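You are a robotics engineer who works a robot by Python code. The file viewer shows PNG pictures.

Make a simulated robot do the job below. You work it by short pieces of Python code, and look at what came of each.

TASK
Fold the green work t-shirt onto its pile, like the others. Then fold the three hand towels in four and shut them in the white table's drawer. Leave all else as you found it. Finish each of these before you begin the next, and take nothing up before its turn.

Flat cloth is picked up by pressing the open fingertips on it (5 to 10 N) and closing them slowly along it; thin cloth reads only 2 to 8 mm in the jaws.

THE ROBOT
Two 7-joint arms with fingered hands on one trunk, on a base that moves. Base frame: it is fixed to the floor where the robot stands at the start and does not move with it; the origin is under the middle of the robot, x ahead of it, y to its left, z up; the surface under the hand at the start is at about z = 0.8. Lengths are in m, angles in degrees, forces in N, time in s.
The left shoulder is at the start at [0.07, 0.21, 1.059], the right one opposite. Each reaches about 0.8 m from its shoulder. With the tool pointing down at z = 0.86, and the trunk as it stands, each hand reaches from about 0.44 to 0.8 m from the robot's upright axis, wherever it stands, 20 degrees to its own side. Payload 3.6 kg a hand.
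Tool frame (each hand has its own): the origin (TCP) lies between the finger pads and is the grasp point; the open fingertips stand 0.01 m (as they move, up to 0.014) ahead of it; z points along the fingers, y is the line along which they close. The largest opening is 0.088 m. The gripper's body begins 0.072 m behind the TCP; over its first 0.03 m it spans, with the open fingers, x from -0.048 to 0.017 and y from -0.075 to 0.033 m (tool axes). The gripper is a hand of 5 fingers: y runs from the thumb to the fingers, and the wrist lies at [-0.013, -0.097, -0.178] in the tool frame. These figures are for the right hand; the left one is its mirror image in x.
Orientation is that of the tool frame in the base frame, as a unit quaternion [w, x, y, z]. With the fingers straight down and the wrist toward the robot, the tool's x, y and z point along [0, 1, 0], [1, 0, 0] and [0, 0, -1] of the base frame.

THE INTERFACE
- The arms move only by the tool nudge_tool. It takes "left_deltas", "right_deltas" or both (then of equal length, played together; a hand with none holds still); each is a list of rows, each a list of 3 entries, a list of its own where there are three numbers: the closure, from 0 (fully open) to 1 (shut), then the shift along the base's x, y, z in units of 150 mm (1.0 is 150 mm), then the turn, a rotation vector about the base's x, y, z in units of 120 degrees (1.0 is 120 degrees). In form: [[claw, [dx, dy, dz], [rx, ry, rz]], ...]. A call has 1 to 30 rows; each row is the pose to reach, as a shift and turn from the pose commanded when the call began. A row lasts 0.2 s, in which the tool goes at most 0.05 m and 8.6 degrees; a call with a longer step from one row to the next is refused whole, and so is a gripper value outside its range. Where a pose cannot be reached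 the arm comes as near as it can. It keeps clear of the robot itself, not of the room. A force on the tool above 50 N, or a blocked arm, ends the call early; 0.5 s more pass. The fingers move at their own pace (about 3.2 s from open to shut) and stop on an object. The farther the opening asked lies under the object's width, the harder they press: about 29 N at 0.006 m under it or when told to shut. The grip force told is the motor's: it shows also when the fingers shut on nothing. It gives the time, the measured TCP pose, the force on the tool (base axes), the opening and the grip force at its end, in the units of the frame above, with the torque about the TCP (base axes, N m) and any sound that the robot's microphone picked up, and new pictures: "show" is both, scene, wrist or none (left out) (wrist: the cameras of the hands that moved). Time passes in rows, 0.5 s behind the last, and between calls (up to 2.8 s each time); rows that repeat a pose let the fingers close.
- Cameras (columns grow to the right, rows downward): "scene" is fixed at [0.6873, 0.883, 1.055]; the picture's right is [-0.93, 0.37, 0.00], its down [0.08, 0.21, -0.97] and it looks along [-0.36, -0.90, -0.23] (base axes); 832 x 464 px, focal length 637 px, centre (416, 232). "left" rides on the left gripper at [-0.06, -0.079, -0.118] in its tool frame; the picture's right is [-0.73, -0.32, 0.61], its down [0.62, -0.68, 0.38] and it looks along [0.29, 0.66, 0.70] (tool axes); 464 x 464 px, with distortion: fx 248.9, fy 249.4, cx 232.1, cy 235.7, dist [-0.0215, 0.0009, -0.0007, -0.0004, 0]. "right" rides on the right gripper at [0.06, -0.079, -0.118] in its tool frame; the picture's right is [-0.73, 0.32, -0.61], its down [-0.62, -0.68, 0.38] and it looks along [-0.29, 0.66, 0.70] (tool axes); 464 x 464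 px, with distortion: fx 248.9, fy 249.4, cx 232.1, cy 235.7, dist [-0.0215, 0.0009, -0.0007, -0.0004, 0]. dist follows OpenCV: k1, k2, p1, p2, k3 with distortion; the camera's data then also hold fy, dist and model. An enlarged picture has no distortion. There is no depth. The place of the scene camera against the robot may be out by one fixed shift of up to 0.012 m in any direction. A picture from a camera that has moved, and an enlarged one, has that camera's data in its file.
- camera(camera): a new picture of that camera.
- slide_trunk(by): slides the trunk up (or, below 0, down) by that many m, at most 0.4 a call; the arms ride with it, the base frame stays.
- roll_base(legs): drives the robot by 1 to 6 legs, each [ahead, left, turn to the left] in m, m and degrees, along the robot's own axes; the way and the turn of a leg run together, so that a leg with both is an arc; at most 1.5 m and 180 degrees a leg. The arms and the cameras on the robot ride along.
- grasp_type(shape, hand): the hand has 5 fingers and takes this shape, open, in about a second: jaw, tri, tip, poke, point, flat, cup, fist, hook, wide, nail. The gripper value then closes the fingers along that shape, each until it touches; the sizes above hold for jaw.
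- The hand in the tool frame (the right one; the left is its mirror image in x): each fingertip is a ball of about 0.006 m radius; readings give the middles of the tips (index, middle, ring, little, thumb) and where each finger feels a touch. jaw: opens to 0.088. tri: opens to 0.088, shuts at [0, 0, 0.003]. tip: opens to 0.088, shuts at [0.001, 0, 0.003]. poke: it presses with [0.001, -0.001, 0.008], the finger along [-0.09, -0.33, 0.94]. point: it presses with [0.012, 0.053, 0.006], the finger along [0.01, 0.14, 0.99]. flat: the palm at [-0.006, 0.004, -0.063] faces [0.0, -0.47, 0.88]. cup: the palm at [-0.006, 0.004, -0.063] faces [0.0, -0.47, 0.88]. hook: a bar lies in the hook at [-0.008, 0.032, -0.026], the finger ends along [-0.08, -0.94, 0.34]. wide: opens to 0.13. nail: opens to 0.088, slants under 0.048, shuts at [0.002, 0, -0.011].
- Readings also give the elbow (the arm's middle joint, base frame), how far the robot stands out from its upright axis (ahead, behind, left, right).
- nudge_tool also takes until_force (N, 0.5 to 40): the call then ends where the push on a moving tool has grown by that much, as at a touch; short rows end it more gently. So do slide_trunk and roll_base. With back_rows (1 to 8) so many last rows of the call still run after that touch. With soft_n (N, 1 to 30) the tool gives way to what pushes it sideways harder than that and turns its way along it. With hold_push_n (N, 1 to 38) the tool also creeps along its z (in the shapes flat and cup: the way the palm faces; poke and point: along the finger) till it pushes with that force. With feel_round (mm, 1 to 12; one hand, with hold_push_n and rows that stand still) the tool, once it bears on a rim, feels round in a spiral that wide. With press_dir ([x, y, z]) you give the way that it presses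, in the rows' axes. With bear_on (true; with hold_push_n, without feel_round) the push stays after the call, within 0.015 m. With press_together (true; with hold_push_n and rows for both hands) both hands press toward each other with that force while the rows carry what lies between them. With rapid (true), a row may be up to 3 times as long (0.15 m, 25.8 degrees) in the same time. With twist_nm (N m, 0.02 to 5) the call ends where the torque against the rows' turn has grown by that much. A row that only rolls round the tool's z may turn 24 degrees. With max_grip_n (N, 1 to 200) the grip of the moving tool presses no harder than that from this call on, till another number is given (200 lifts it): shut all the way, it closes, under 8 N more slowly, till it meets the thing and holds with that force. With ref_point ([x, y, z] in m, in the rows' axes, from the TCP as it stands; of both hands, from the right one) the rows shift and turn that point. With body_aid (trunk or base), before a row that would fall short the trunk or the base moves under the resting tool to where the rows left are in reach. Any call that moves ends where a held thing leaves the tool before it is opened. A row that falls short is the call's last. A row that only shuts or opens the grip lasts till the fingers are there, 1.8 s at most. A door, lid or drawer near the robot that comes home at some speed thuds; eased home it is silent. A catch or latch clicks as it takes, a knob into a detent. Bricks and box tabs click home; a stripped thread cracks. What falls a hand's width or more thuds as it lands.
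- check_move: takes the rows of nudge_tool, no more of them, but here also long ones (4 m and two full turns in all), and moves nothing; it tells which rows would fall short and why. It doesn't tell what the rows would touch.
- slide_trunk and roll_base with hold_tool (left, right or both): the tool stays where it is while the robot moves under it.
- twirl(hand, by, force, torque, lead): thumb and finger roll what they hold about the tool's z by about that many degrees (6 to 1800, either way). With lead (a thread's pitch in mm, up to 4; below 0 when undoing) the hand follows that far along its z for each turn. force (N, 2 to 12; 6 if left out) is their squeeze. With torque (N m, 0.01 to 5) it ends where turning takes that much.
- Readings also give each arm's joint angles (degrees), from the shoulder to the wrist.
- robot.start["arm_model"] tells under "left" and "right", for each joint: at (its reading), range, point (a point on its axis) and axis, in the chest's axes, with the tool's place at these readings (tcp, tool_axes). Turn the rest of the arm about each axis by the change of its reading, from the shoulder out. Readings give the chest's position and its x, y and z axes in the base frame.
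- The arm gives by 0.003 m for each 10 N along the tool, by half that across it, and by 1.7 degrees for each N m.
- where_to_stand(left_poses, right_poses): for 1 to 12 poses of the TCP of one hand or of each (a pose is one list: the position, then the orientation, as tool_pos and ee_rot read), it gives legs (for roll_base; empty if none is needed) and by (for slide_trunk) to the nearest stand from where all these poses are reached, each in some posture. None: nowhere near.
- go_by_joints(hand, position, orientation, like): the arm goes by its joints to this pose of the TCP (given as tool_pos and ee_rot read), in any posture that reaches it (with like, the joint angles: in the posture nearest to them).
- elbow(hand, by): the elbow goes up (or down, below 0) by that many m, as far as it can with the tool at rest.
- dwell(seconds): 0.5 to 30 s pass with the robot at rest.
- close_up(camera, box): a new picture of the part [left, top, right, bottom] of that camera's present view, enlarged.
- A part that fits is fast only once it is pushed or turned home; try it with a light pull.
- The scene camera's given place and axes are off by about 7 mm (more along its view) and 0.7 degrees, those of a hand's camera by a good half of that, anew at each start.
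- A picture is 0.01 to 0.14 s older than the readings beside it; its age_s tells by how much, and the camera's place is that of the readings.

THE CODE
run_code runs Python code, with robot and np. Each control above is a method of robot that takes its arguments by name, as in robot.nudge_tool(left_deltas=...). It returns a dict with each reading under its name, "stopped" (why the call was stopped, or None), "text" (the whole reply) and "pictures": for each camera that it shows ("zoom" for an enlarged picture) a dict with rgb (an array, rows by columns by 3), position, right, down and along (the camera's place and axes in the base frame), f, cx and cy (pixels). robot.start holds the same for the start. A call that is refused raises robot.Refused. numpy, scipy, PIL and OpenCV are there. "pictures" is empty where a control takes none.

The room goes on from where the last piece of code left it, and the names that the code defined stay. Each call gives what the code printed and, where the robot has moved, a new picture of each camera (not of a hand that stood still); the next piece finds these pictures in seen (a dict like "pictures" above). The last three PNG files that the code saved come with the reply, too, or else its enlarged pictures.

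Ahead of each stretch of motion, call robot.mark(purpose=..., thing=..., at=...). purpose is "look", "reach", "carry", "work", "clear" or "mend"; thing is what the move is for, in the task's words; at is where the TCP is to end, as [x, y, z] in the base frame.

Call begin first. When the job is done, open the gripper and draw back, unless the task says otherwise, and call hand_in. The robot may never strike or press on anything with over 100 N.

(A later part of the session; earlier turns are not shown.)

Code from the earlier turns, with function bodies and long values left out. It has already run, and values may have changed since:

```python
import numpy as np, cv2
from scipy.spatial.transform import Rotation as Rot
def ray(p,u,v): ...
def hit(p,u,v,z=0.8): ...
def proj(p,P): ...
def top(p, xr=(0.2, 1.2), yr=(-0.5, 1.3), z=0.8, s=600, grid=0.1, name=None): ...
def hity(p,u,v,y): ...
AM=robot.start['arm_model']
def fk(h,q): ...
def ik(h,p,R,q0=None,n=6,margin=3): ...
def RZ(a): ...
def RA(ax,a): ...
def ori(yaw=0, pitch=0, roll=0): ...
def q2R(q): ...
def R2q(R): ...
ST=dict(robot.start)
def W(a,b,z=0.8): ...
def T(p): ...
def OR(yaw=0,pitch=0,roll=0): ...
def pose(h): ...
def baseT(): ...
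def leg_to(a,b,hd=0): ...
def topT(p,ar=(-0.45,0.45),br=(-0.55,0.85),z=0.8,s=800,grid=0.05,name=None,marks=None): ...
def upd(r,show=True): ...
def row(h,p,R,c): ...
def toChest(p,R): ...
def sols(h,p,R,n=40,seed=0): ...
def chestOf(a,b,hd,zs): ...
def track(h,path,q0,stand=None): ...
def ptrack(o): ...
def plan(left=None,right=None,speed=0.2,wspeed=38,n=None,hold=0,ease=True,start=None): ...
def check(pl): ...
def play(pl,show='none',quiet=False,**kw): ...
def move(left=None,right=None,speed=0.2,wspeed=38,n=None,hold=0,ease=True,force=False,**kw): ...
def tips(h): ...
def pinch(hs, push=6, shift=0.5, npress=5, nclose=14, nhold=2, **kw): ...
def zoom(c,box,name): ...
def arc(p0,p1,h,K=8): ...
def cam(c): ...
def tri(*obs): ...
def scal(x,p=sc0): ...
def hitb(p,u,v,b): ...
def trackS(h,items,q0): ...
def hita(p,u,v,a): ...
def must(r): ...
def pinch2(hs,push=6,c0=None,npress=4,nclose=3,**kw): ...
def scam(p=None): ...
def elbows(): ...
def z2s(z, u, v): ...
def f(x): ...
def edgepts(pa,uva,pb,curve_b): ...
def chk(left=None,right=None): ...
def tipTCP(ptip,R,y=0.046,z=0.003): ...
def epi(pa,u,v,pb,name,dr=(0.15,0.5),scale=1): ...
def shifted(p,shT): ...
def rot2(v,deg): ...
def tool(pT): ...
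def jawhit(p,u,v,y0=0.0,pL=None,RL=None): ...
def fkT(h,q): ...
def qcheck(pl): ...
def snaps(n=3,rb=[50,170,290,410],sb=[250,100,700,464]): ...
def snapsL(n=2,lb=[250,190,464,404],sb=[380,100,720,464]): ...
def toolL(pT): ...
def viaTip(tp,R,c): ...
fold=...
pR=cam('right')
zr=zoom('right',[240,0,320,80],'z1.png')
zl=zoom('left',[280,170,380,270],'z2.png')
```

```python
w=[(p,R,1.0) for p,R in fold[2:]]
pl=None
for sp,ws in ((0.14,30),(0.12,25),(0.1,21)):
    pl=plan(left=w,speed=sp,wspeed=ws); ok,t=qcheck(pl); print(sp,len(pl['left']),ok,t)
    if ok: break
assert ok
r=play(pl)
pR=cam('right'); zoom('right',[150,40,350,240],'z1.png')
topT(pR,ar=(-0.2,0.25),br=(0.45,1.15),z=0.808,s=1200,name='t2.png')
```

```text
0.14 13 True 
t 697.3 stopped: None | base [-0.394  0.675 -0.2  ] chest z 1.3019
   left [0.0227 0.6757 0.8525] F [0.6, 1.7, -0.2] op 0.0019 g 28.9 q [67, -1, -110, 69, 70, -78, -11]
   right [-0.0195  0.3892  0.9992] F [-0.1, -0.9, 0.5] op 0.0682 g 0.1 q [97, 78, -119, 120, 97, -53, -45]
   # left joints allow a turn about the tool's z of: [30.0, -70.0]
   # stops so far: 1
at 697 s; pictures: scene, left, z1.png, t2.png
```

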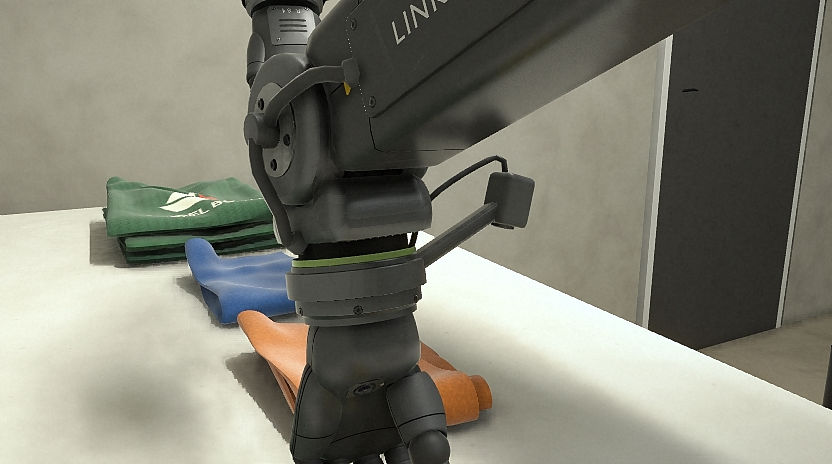

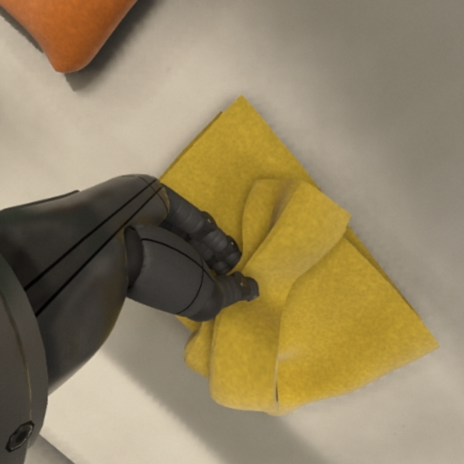

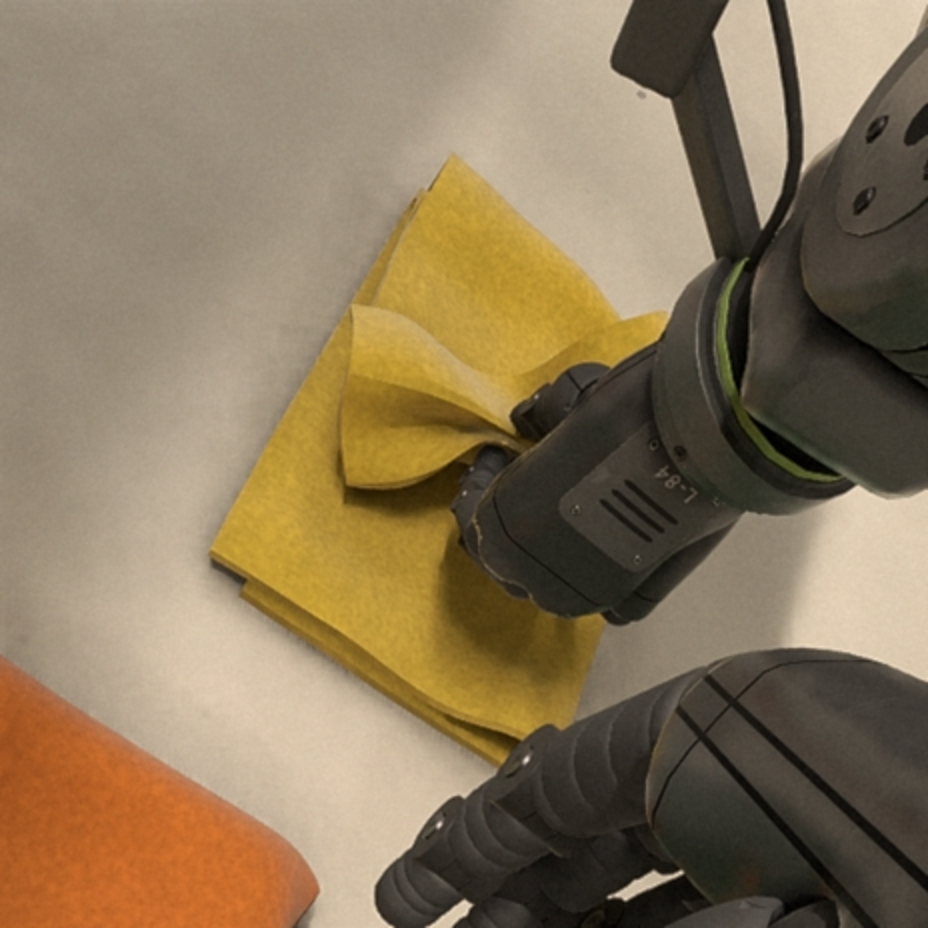

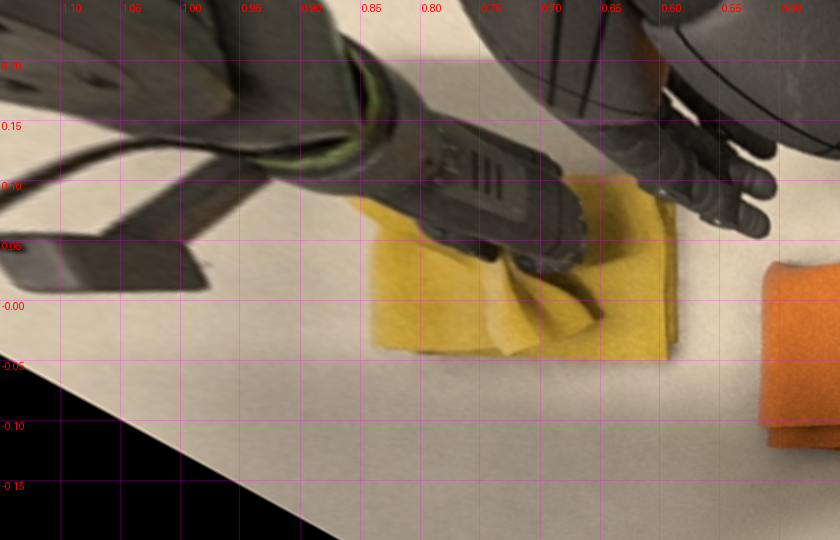

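```python
pL=cam('left')
zl=zoom('left',[150,80,460,430],'z2.png')
topT(pL,ar=(-0.15,0.2),br=(0.5,0.95),z=0.812,s=2000,name='t1.png')
print(tri((pL,438,345),(pR,150+453/928*200,40+155/928*200)))
print(tri((pL,242,96),(pR,150+210/928*200,40+556/928*200)))
print(tri((pL,350,213),(pR,150+353/928*200,40+305/928*200)))
print(tri((pL,255,181),(pR,150+345/928*200,40+485/928*200)))
```

```text
(array([-0.0424,  0.8007,  0.832 ]), [3.9, 1.3])
(array([-0.0496,  0.5914,  0.8067]), [3.3, 1.4])
(array([-0.0508,  0.6872,  0.8417]), [3.8, 1.3])
(array([-0.0214,  0.6385,  0.8209]), [2.1, 0.8])
at 697 s; pictures: z2.png, t1.png
```

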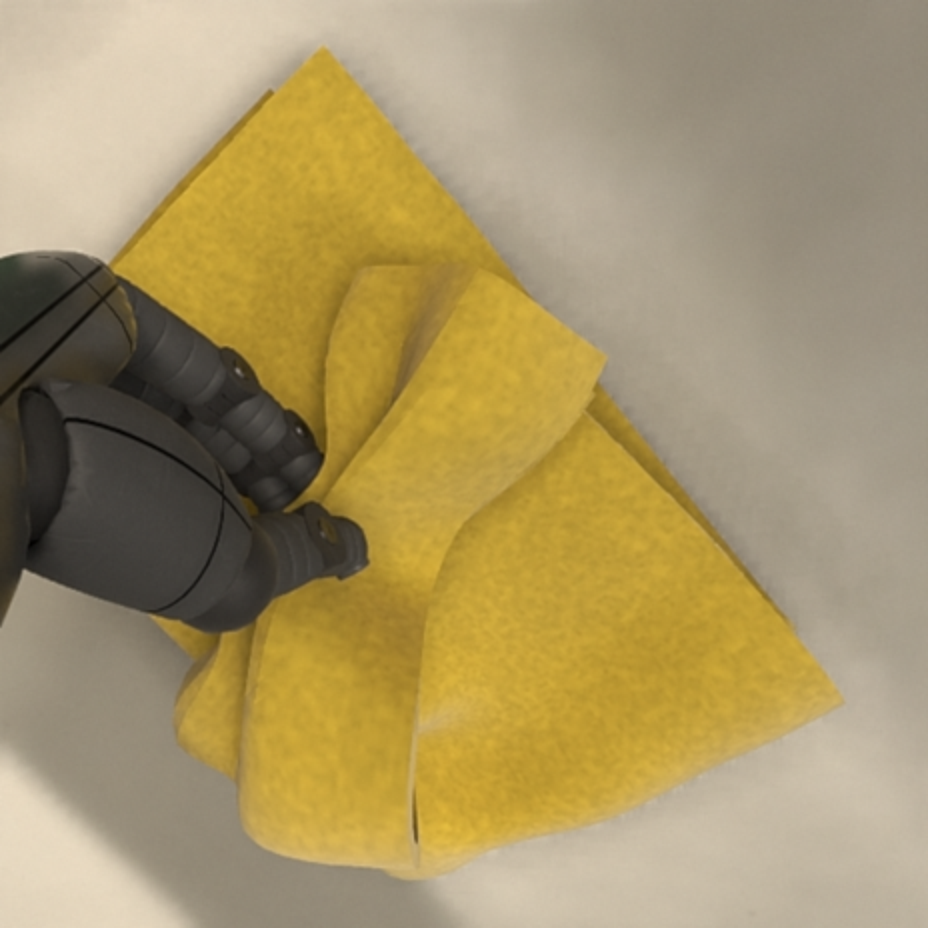

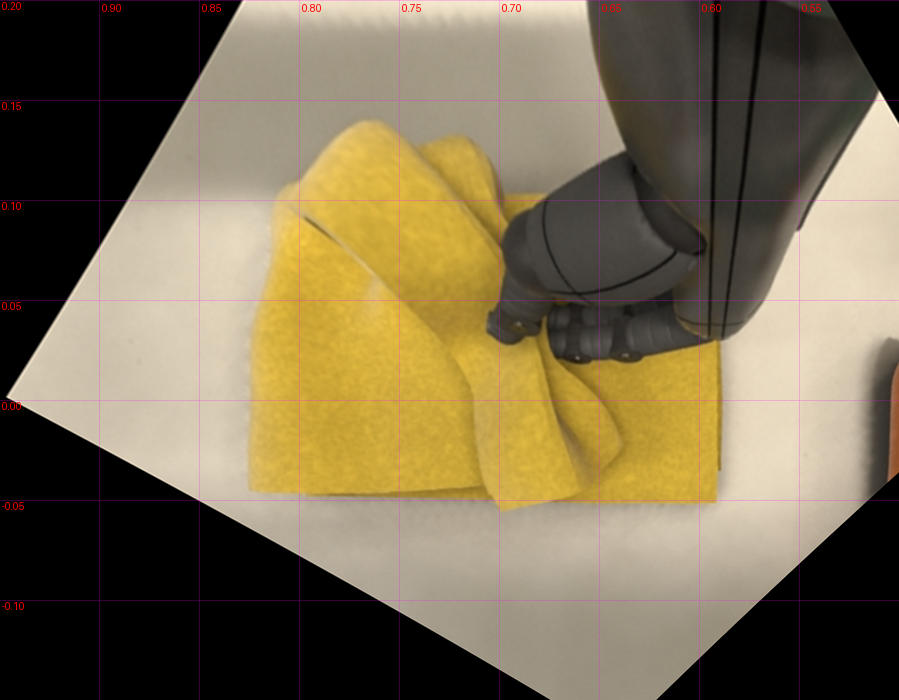

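```python
b0=0.676
w=[(W(0.022,b0-0.009,0.855),OR(-90,-50),0.68),(W(0.022,b0-0.035,0.878),OR(-90,-46),0.62),(W(0.022,b0-0.017,0.95),OR(-90,-28),0.55),(W(0.0,0.80,1.0),OR(-85,-15),0.4),(W(-0.02,0.93,1.0),OR(-80,-14),0.3)]
robot.mark(purpose='clear',thing='yellow hand towel',at=[float(x) for x in w[-1][0]])
for sp,ws in ((0.16,32),(0.12,25),(0.1,21)):
    pl=plan(left=w,speed=sp,wspeed=ws); ok,t=qcheck(pl); print(sp,len(pl['left']),ok,t)
    if ok: break
assert ok
r=play(pl)
pL=cam('left'); pR=cam('right'); zoom('right',[150,60,330,240],'z1.png')
topT(pL,ar=(-0.15,0.2),br=(0.5,0.95),z=0.812,s=2000,name='t1.png')
```

```text
0.16 20 True 
t 702.2 stopped: None | base [-0.394  0.675 -0.2  ] chest z 1.3028
   left [-0.02    0.9308  1.    ] F [0.9, 0.8, 0.2] op 0.0631 g 0.0 q [78, 76, -98, 123, 90, -56, -36]
   right [-0.0195  0.39    0.9994] F [-0.3, -0.6, 0.2] op 0.0682 g 0.0 q [97, 78, -119, 120, 97, -53, -45]
   # left joints allow a turn about the tool's z of: [100.0, -80.0]
   # stops so far: 1
at 702 s; pictures: scene, left, z1.png, t1.png
```

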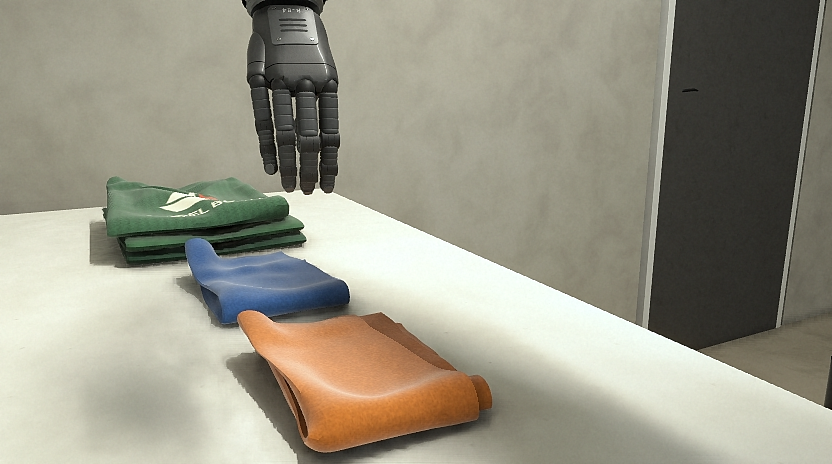

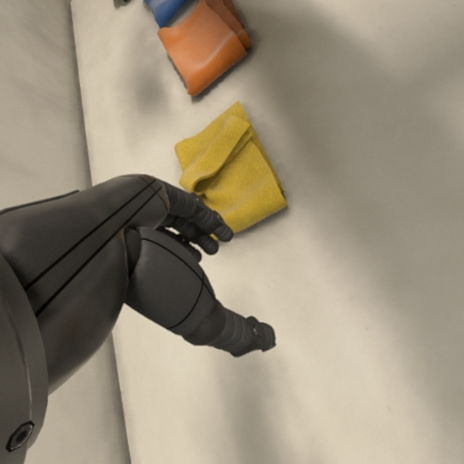

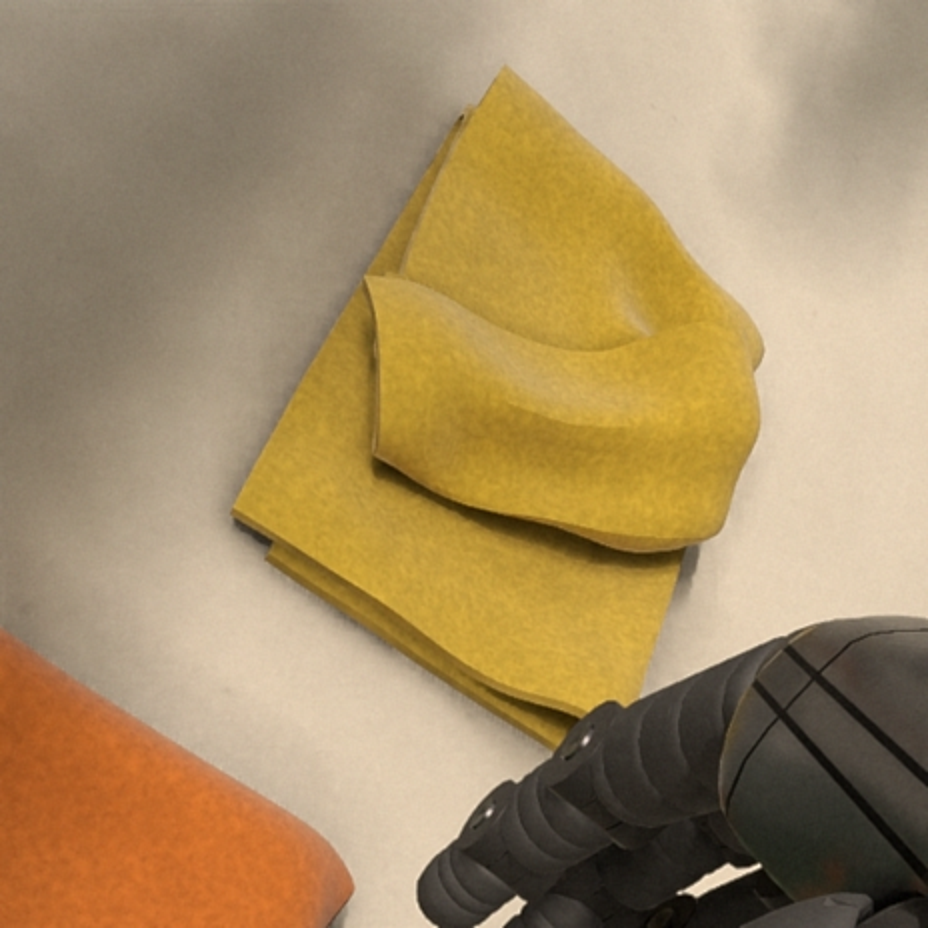

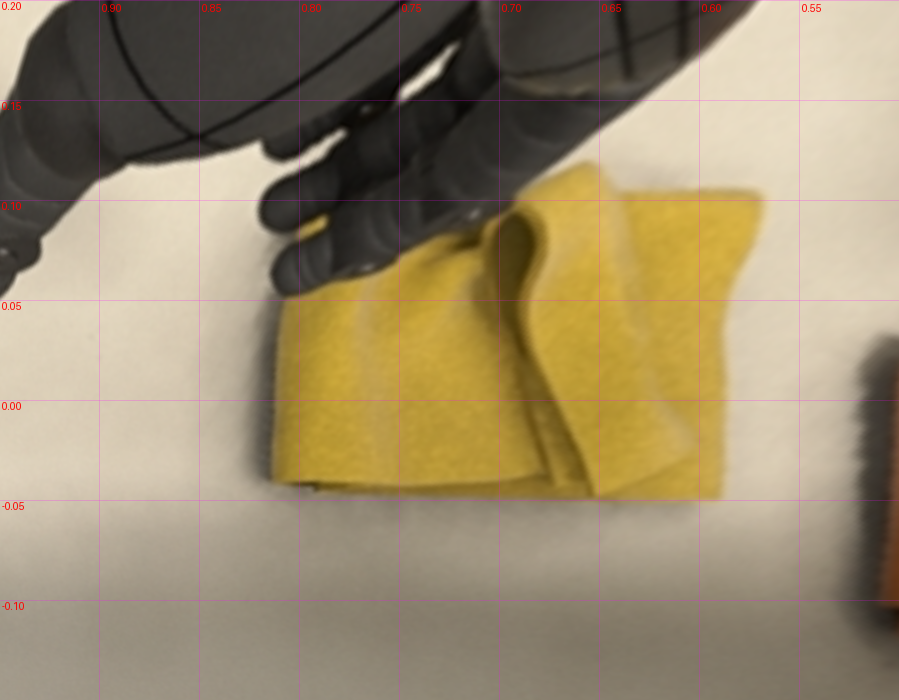

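```python
zl=zoom('left',[165,95,295,225],'z2.png'); zr=zoom('right',[150,60,330,240],'z1.png')
```

```text
at 702 s; pictures: z2.png, z1.png
```

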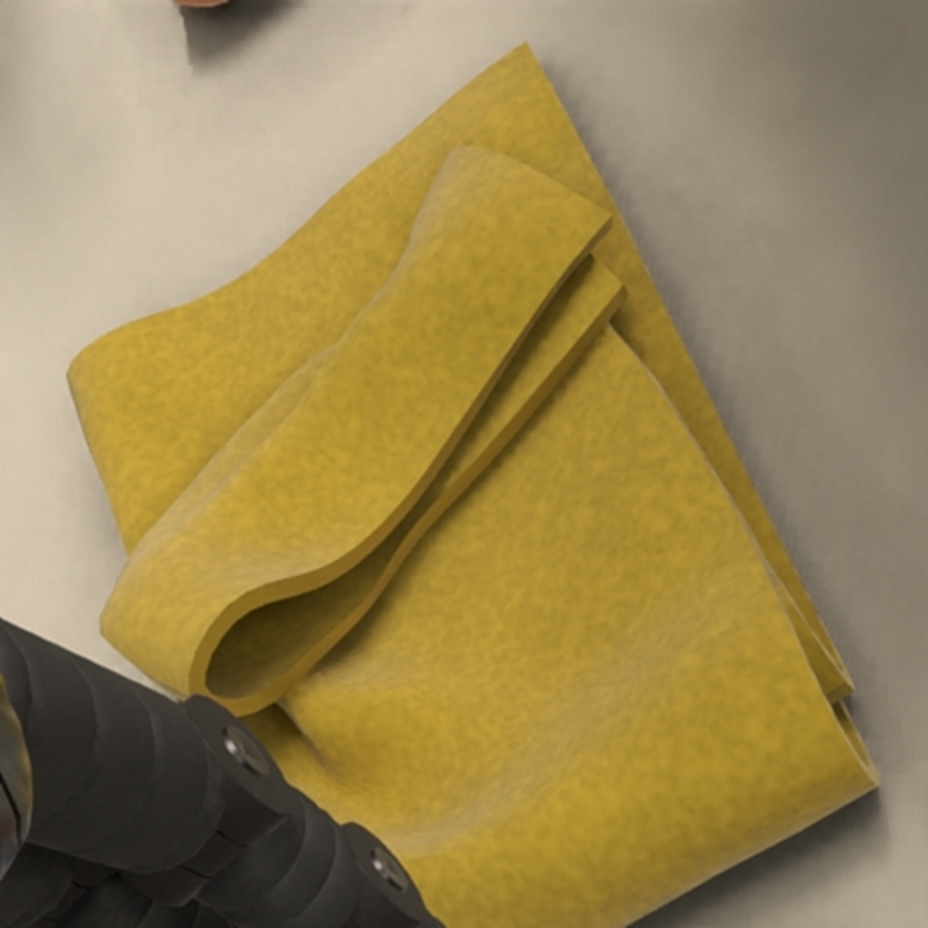

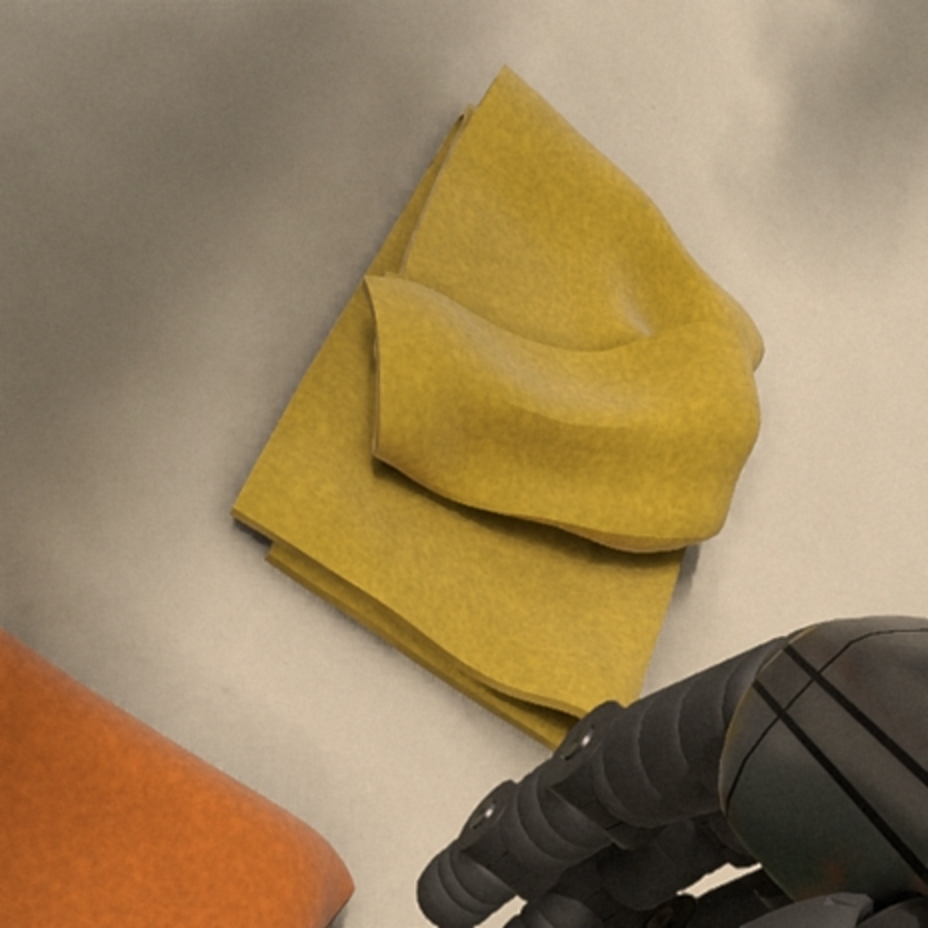

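```python
Rc=np.array([(365,276),(410,282),(470,315),(530,345),(590,352),(650,338),(700,322),(745,345)],float)
tt=np.linspace(0,len(Rc)-1,120); Rd=np.c_[np.interp(tt,np.arange(len(Rc)),Rc[:,0]),np.interp(tt,np.arange(len(Rc)),Rc[:,1])]
for u,v in [(610,218),(520,330),(440,462),(370,533),(260,585),(200,650)]:
    res=[tri((zl,u/2,v/2),(zr,x/2,y/2)) for x,y in Rd]
    k=int(np.argmin([sum(e) for _,e in res])); print((u,v),res[k],Rd[k].round())
for u,v in [(625,300),(500,445),(420,540),(360,622),(270,710)]:
    print('low',(u,v),[T(hit(zl,u/2,v/2,z)).round(3).tolist() for z in (0.818,0.825)])
print('spine',tri((zl,878/2,785/2),(zr,505/2,66/2)))
print('ridge',tri((zl,458/2,150/2),(zr,375/2,455/2)))
```

```text
(610, 218) (array([-0.0506,  0.6761,  0.8345]), [0.8, 0.5]) [365. 276.]
(520, 330) (array([-0.0232,  0.6878,  0.8368]), [0.2, 0.2]) [449. 303.]
(440, 462) (array([0.0069, 0.7007, 0.8332]), [0.3, 0.2]) [526. 343.]
(370, 533) (array([0.0263, 0.7099, 0.8389]), [0.4, 0.3]) [586. 352.]
(260, 585) (array([0.046 , 0.7219, 0.8604]), [0.1, 0.1]) [679. 329.]
(200, 650) (array([0.0627, 0.7301, 0.8647]), [0.1, 0.1]) [729. 337.]
low (625, 300) [[-0.043, 0.682, 0.818], [-0.044, 0.688, 0.825]]
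low (500, 445) [[-0.003, 0.694, 0.818], [-0.005, 0.7, 0.825]]
low (420, 540) [[0.024, 0.702, 0.818], [0.021, 0.708, 0.825]]
low (360, 622) [[0.045, 0.711, 0.818], [0.042, 0.717, 0.825]]
low (270, 710) [[0.076, 0.717, 0.818], [0.072, 0.722, 0.825]]
spine (array([-0.0415,  0.8194,  0.8214]), [5.4, 2.8])
ridge (array([-0.0245,  0.6243,  0.8297]), [5.2, 4.0])
at 702 s; pictures: none, as the robot has not moved
```

```python
Rs=OR(90,-28); a0=0.024
pts=[(0.62,0.95),(0.72,0.90),(0.744,0.85),(0.738,0.8245),(0.70,0.8235),(0.675,0.835),(0.648,0.847),(0.618,0.847),(0.605,0.88),(0.603,0.94)]
w=[(tipTCP(W(a0,b,z),Rs),Rs,0.09) for b,z in pts]
print(chk(right=[(p,R) for p,R,c in w]))
pl1=plan(right=w[:4],speed=0.17,wspeed=32)
pl2=plan(right=w[4:],speed=0.085,start={'right':(w[3][0],Rs)})
pl2['right']=[(p,R,0.09) for p,R,c in pl2['right']]
pl={'right':pl1['right']+pl2['right']}
print(len(pl1['right']),len(pl2['right']),qcheck(pl))
```

```text
['every row is in reach']
14 15 (True, '')
at 702 s; pictures: scene
```

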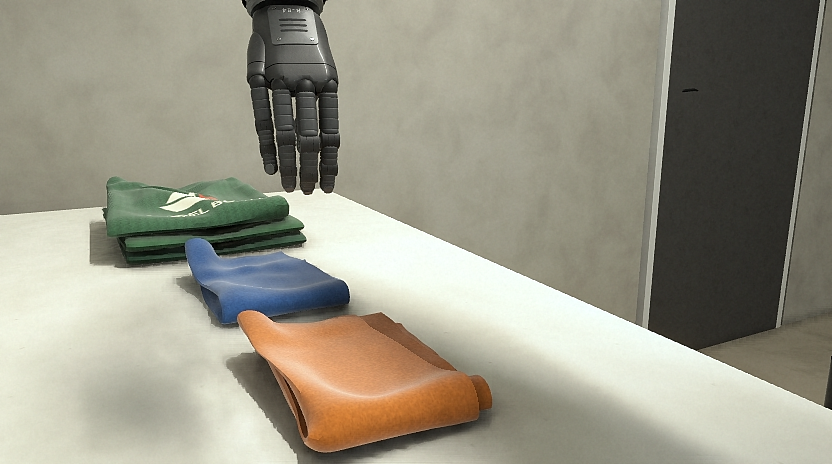

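```python
robot.mark(purpose='work',thing='yellow hand towel, turn its end flat',at=[float(x) for x in w[-1][0]])
r=play(pl)
pL=cam('left'); zl=zoom('left',[155,85,305,235],'z2.png')
topT(pL,ar=(-0.15,0.2),br=(0.5,0.95),z=0.815,s=2000,name='t1.png')
```

```text
t 709.1 stopped: None | base [-0.394  0.675 -0.2  ] chest z 1.3018
   left [-0.0201  0.932   0.9997] F [0.1, 1.0, 0.0] op 0.0631 g 0.1 q [78, 76, -98, 123, 90, -56, -36]
   right [0.0238 0.5643 0.9639] F [-0.3, -1.0, 0.9] op 0.0779 g 0.0 q [90, 35, -116, 109, 84, -57, -16]
   # right joints allow a turn about the tool's z of: [110.0, -80.0]
   # stops so far: 1
at 709 s; pictures: scene, right, z2.png, t1.png
```

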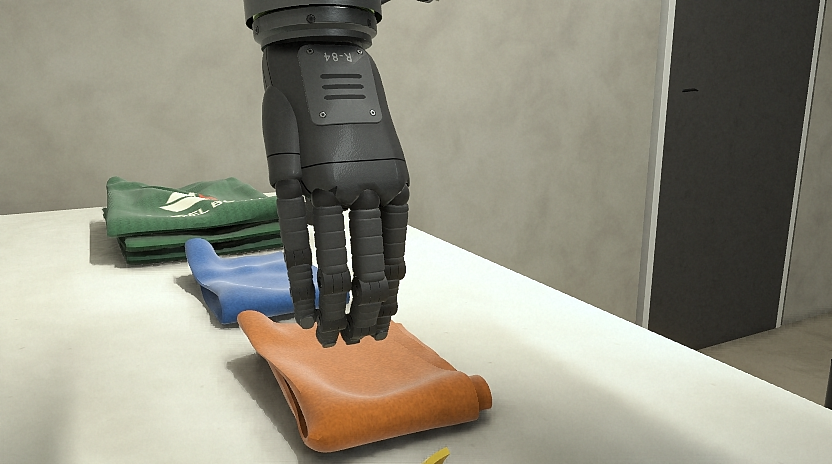

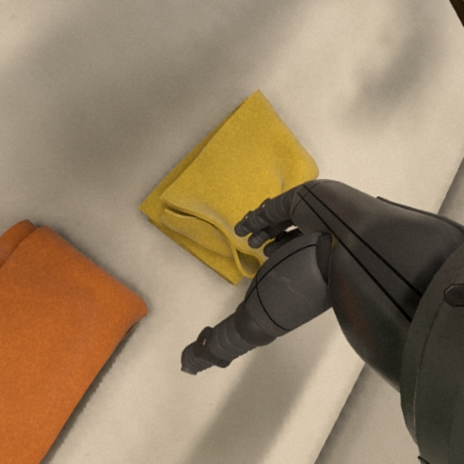

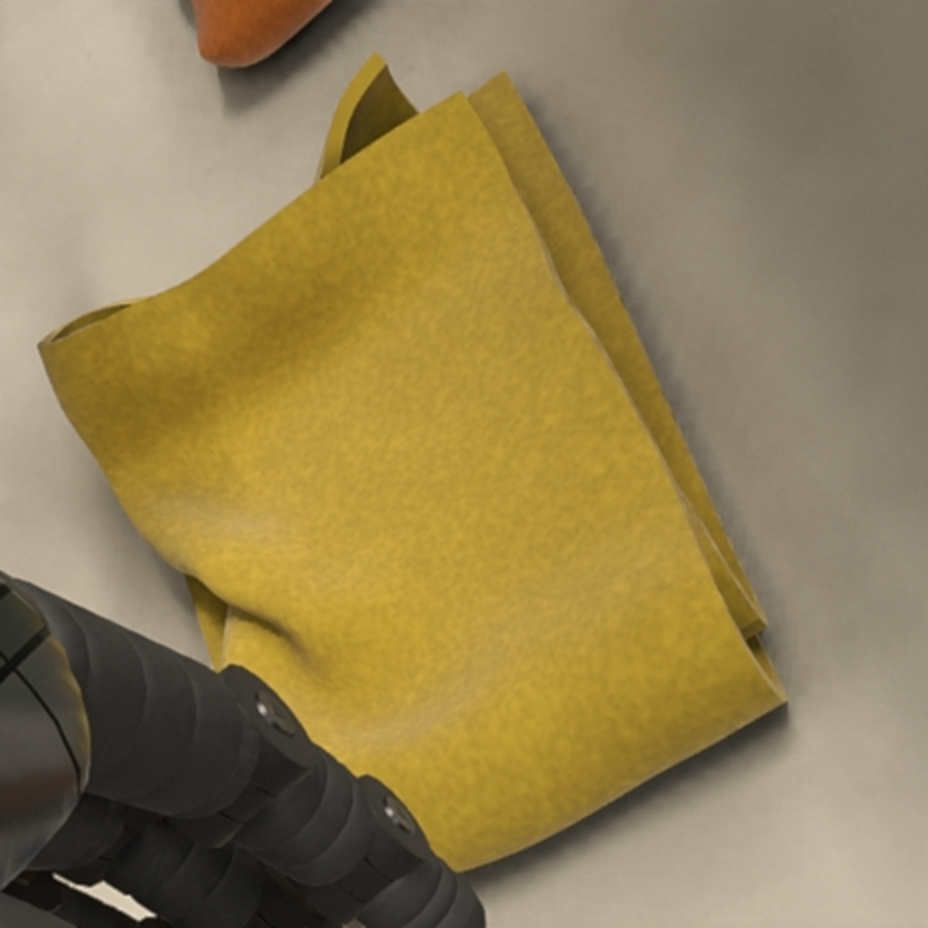

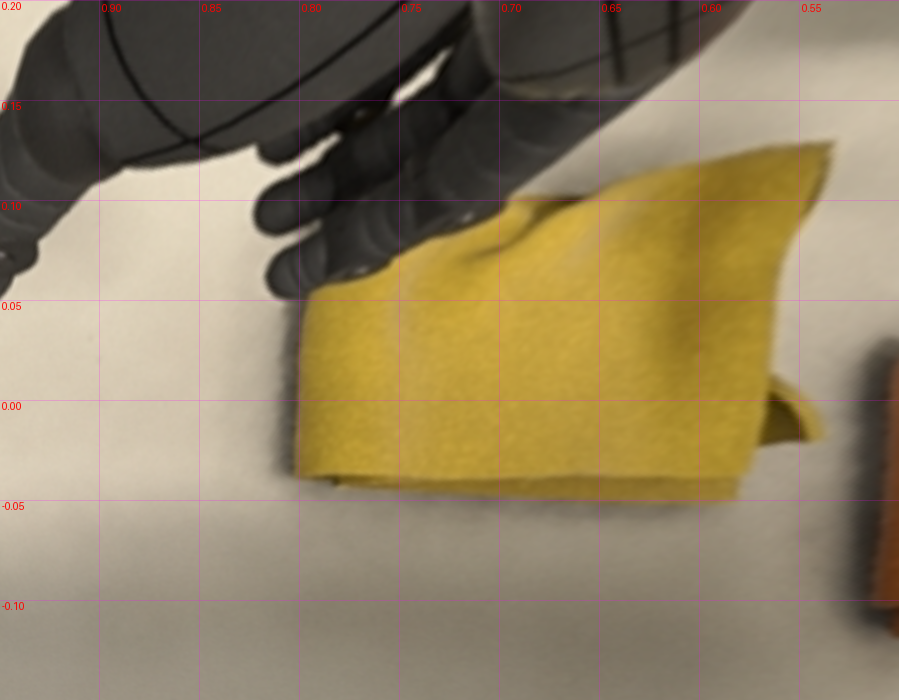

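```python
pR=cam('right'); zr=zoom('right',[130,160,290,320],'z1.png'); zr2=zoom('right',[120,80,340,300],'z3.png')
```

```text
at 709 s; pictures: z1.png, z3.png
```

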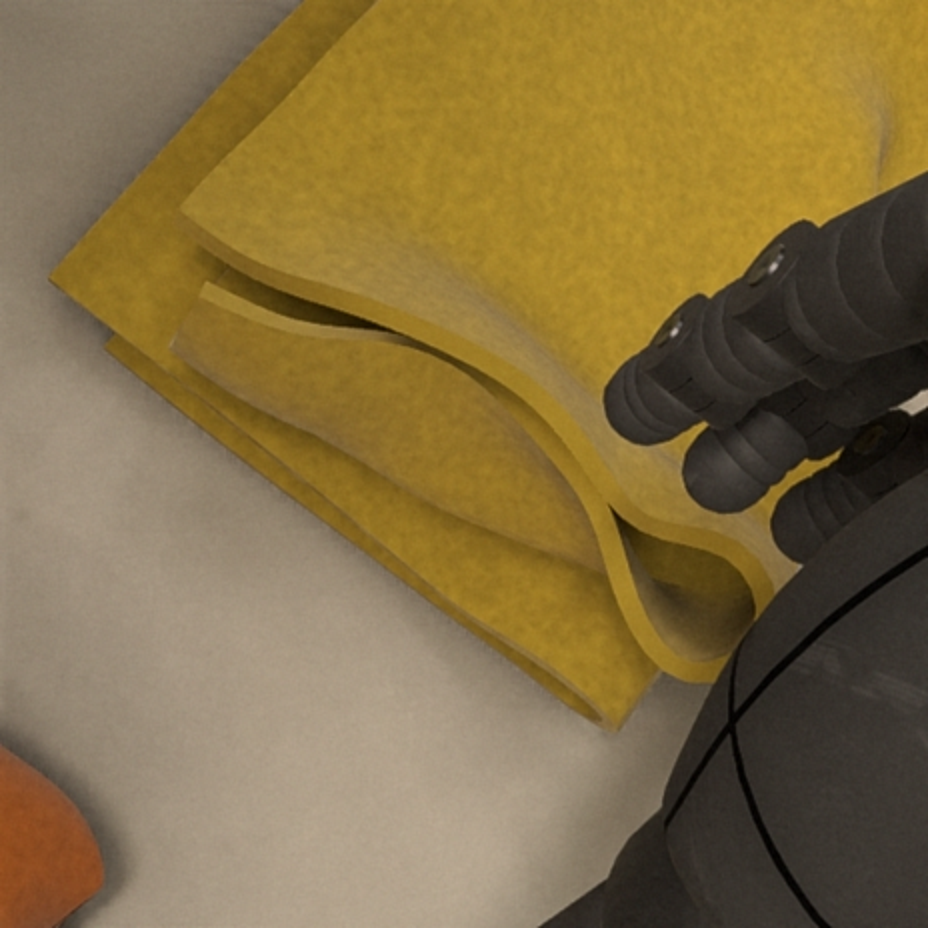

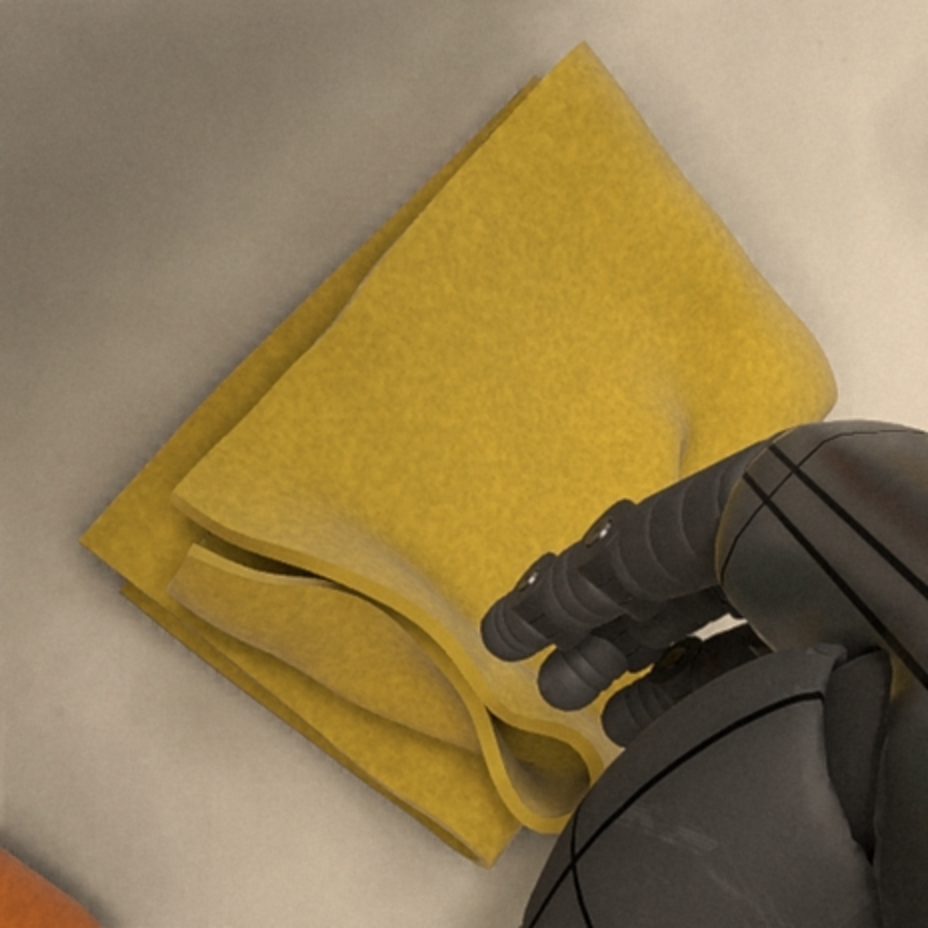

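```python
print('top corner',tri((zl,463/2,93/2),(zr,182/2,212/2)))
print('2nd corner',tri((zl,378/2,55/2),(zr,203/2,290/2)))
print('base corner',tri((zl,505/2,73/2),(zr,50/2,278/2)))
print('spine near',tri((zl,787/2,702/2),(zr2,584/2,42/2)))
Rc=np.array([(182,212),(280,272),(400,308),(510,365),(570,440),(625,505),(720,535),(770,590)],float)
tt=np.linspace(0,len(Rc)-1,150); Rd=np.c_[np.interp(tt,np.arange(len(Rc)),Rc[:,0]),np.interp(tt,np.arange(len(Rc)),Rc[:,1])]
for u,v in [(380,137),(300,195),(220,262),(150,297),(45,343)]:
    res=[tri((zl,u/2,v/2),(zr,x/2,y/2)) for x,y in Rd]
    k=int(np.argmin([sum(e) for _,e in res])); print((u,v),res[k],Rd[k].round())
print('spine far',[T(hit(zr2,835/2,395/2,z)).round(3) for z in (0.82,0.835)])
```

```text
top corner (array([-0.0407,  0.6041,  0.8353]), [0.9, 1.2])
2nd corner (array([-0.0288,  0.5925,  0.8528]), [0.4, 0.7])
base corner (array([-0.0508,  0.5823,  0.8134]), [0.1, 0.2])
spine near (array([-0.0389,  0.8051,  0.8166]), [2.5, 1.8])
(380, 137) (array([-0.0173,  0.6069,  0.8445]), [0.4, 0.5]) [301. 278.]
(300, 195) (array([0.0069, 0.6145, 0.8534]), [0.3, 0.6]) [438. 328.]
(220, 262) (array([0.0356, 0.615 , 0.8547]), [0.2, 0.3]) [558. 425.]
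(150, 297) (array([0.0578, 0.6122, 0.8591]), [0.3, 0.4]) [645. 511.]
(45, 343) (array([0.0851, 0.6139, 0.8708]), [3.9, 6.0]) [770. 590.]
spine far [array([0.103, 0.785, 0.82 ]), array([0.096, 0.772, 0.835])]
at 709 s; pictures: none, as the robot has not moved
```

```python
Rs=OR(90,-28); a0=0.012
pts=[(0.628,0.895),(0.643,0.855),(0.634,0.833),(0.612,0.8245),(0.59,0.822),(0.583,0.85),(0.575,0.93)]
w=[(tipTCP(W(a0,b,z),Rs),Rs,0.09) for b,z in pts]
pl=plan(right=w,speed=0.09)
ok,t=qcheck(pl); print(len(pl['right']),ok,t)
assert ok
robot.mark(purpose='work',thing='yellow hand towel, smooth its end',at=[float(x) for x in w[-1][0]])
r=play(pl)
pL=cam('left'); zl=zoom('left',[155,85,305,235],'z2.png'); zr2=zoom('right',[130,60,370,300],'z3.png')
print({k:v for k,v in ST.items() if 'stands' in k or 'trunk' in k})
```

```text
18 True 
t 713.1 stopped: None | base [-0.394  0.675 -0.2  ] chest z 1.3004
   left [-0.0201  0.9318  0.9999] F [0.1, 0.8, 0.4] op 0.0631 g 0.1 q [81, 76, -101, 123, 90, -56, -36]
   right [0.0121 0.5353 0.9544] F [-0.5, -0.4, 1.2] op 0.0791 g 0.0 q [91, 40, -119, 112, 82, -55, -17]
   # right joints allow a turn about the tool's z of: [90.0, -90.0]
   # stops so far: 1
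{'trunk travel left (down, up)': [-0.838, 0.102], 'stands out': [0.46, 0.27, 0.57, 0.46]}
at 713 s; pictures: scene, right, z2.png, z3.png
```

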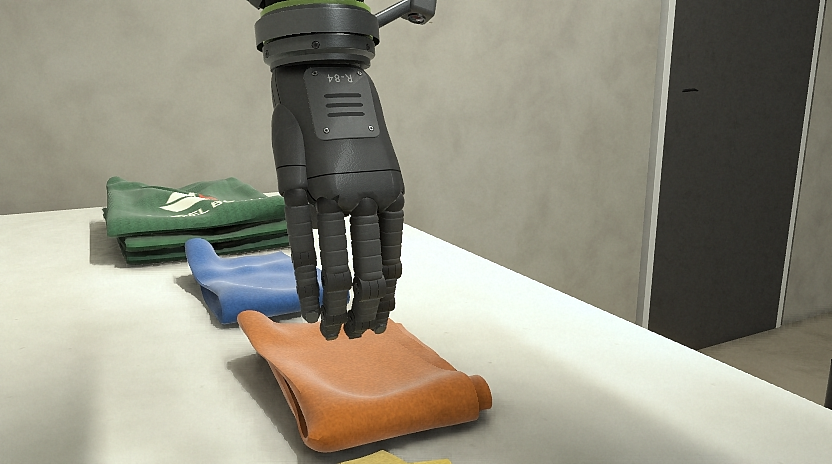

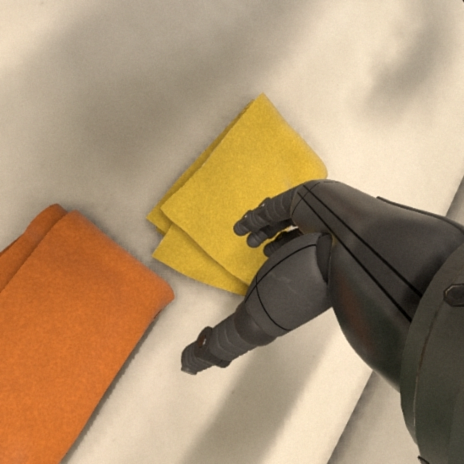

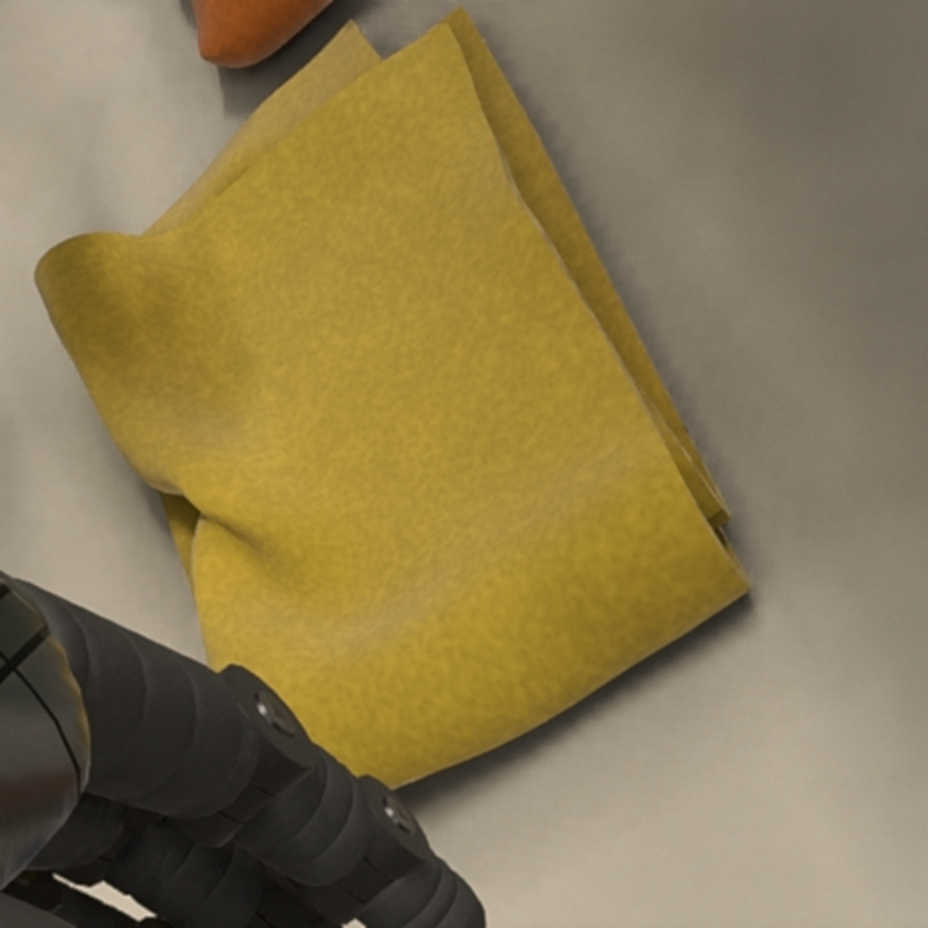

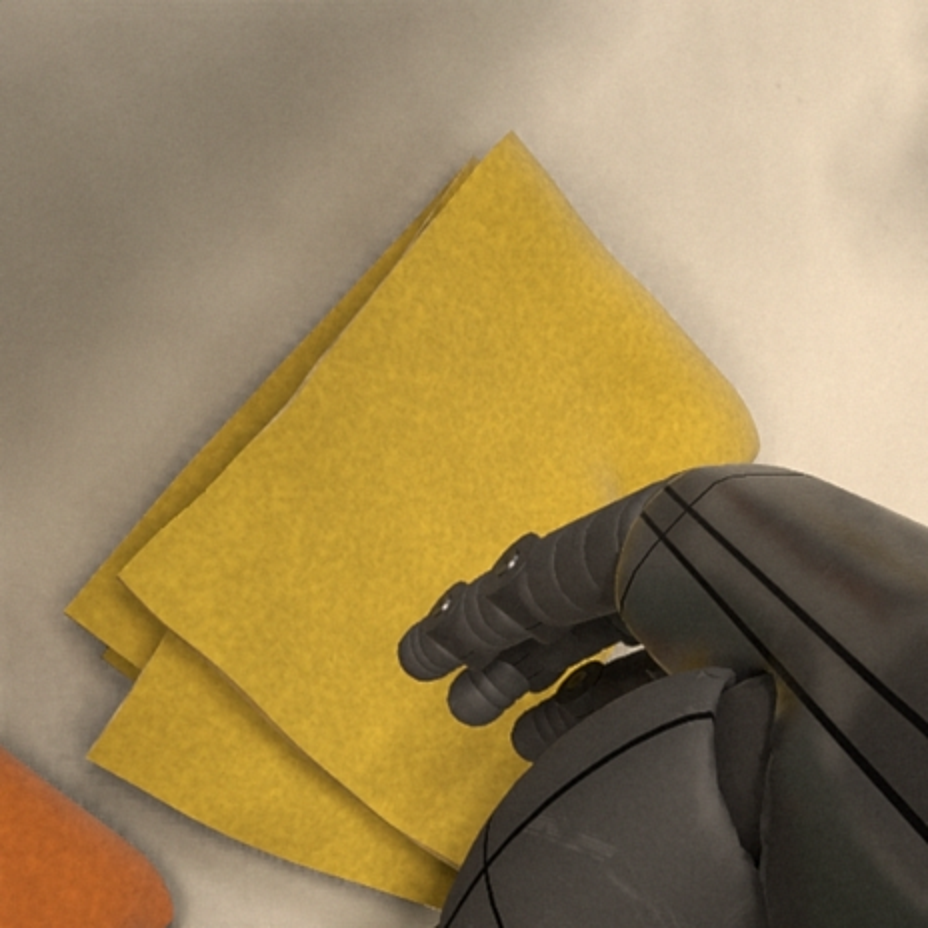

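```python
print(AM['left']['range']); print(AM['right']['range'])
import time
def seeds(h):
    S=[[78,76,-98,123,90,-56,-36],[16,48,-34,78,90,-69,-90],[0,20,0,90,0,0,0],[-30,20,0,100,90,0,0],[-30,20,0,100,-90,0,0],[30,30,-60,70,0,-40,0],[20,30,-30,80,120,30,-40]]
    return S
def bestpath(h,path,stand,S=None):
    best=None
    for q0 in (S or seeds(h)):
        o=track(h,path,q0,stand)
        err=max(max(e/0.003,er/1.5) for _,_,e,er in o); mg=min(m for _,m,_,_ in o)
        jump=max([np.abs(o[i+1][0]-o[i][0]).max() for i in range(len(o)-1)]+[0])
        sc=(mg if err<1 else -err)-max(0,jump-45)*0.5
        if best is None or sc>best[0]: best=(sc,o)
    return best
def hookTCP(bar,R,h='left'): return np.array(bar)-R@np.array([0.008 if h=='left' else -0.008,0.032,-0.026])
Rh=OR(0,70)
pull=[(hookTCP(W(a,1.03,0.72),Rh),Rh) for a in (-0.40,-0.48,-0.56,-0.64,-0.72)]
t0=time.time()
for st in [(-0.95,0.78,0,1.05),(-0.95,0.65,0,1.05),(-0.9,0.65,20,1.05),(-0.85,0.6,30,1.05),(-0.8,0.6,45,1.05),(-0.75,0.6,60,1.05),(-0.68,0.65,90,1.02),(-0.75,0.7,60,1.1),(-0.9,0.75,20,1.12),(-0.8,0.7,45,1.1)]:
    sc,o=bestpath('left',pull,st); print(st,round(sc,1),o[0][0].round().astype(int),o[-1][0].round().astype(int))
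print(time.time()-t0)
```

```text
[[-66.0, 170.0], [-23.0, 147.0], [-147.0, 147.0], [2.0, 144.0], [-164.0, 164.0], [-81.0, 81.0], [-172.0, 172.0]]
[[-66.0, 170.0], [-23.0, 147.0], [-147.0, 147.0], [2.0, 144.0], [-164.0, 164.0], [-81.0, 81.0], [-172.0, 172.0]]
(-0.95, 0.78, 0, 1.05) 13.2 [ 12  36 -48  79  76  53 -36] [-53  30 -17 107  37  65 -25]
(-0.95, 0.65, 0, 1.05) 20.0 [  3  10  20  68 -28  39  37] [-46   0  33  98 -16  60  38]
(-0.9, 0.65, 20, 1.05) 24.2 [ 11   6  -1  64 -28  39  35] [-42  14  16  99 -18  56  38]
(-0.85, 0.6, 30, 1.05) 22.2 [ 18  17 -26  58  -2  41  26] [-37  37   0  92   5  59  27]
(-0.8, 0.6, 45, 1.05) 21.6 [ 20   3 -20  53 -31  47  41] [-24  42 -12  89  -2  59  34]
(-0.75, 0.6, 60, 1.05) 19.1 [ 26  -1 -35  45 -27  51  41] [ -5  46 -34  84  -2  62  37]
(-0.68, 0.65, 90, 1.02) 13.6 [ 38  -9 -84  46   6  48  33] [ 30  41 -74  83   0  62  43]
(-0.75, 0.7, 60, 1.1) 17.5 [ 16  -4 -42  46 -19  50  26] [-13  43 -41  85   1  63  21]
(-0.9, 0.75, 20, 1.12) 18.4 [ 12  -1 -11  46 -11  49  12] [-38  24 -16  87  10  63   1]
(-0.8, 0.7, 45, 1.1) 19.1 [ 13  -1 -29  51 -19  48  24] [-26  39 -27  88   4  62  15]
24.485360383987427
at 713 s; pictures: none, as the robot has not moved
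```

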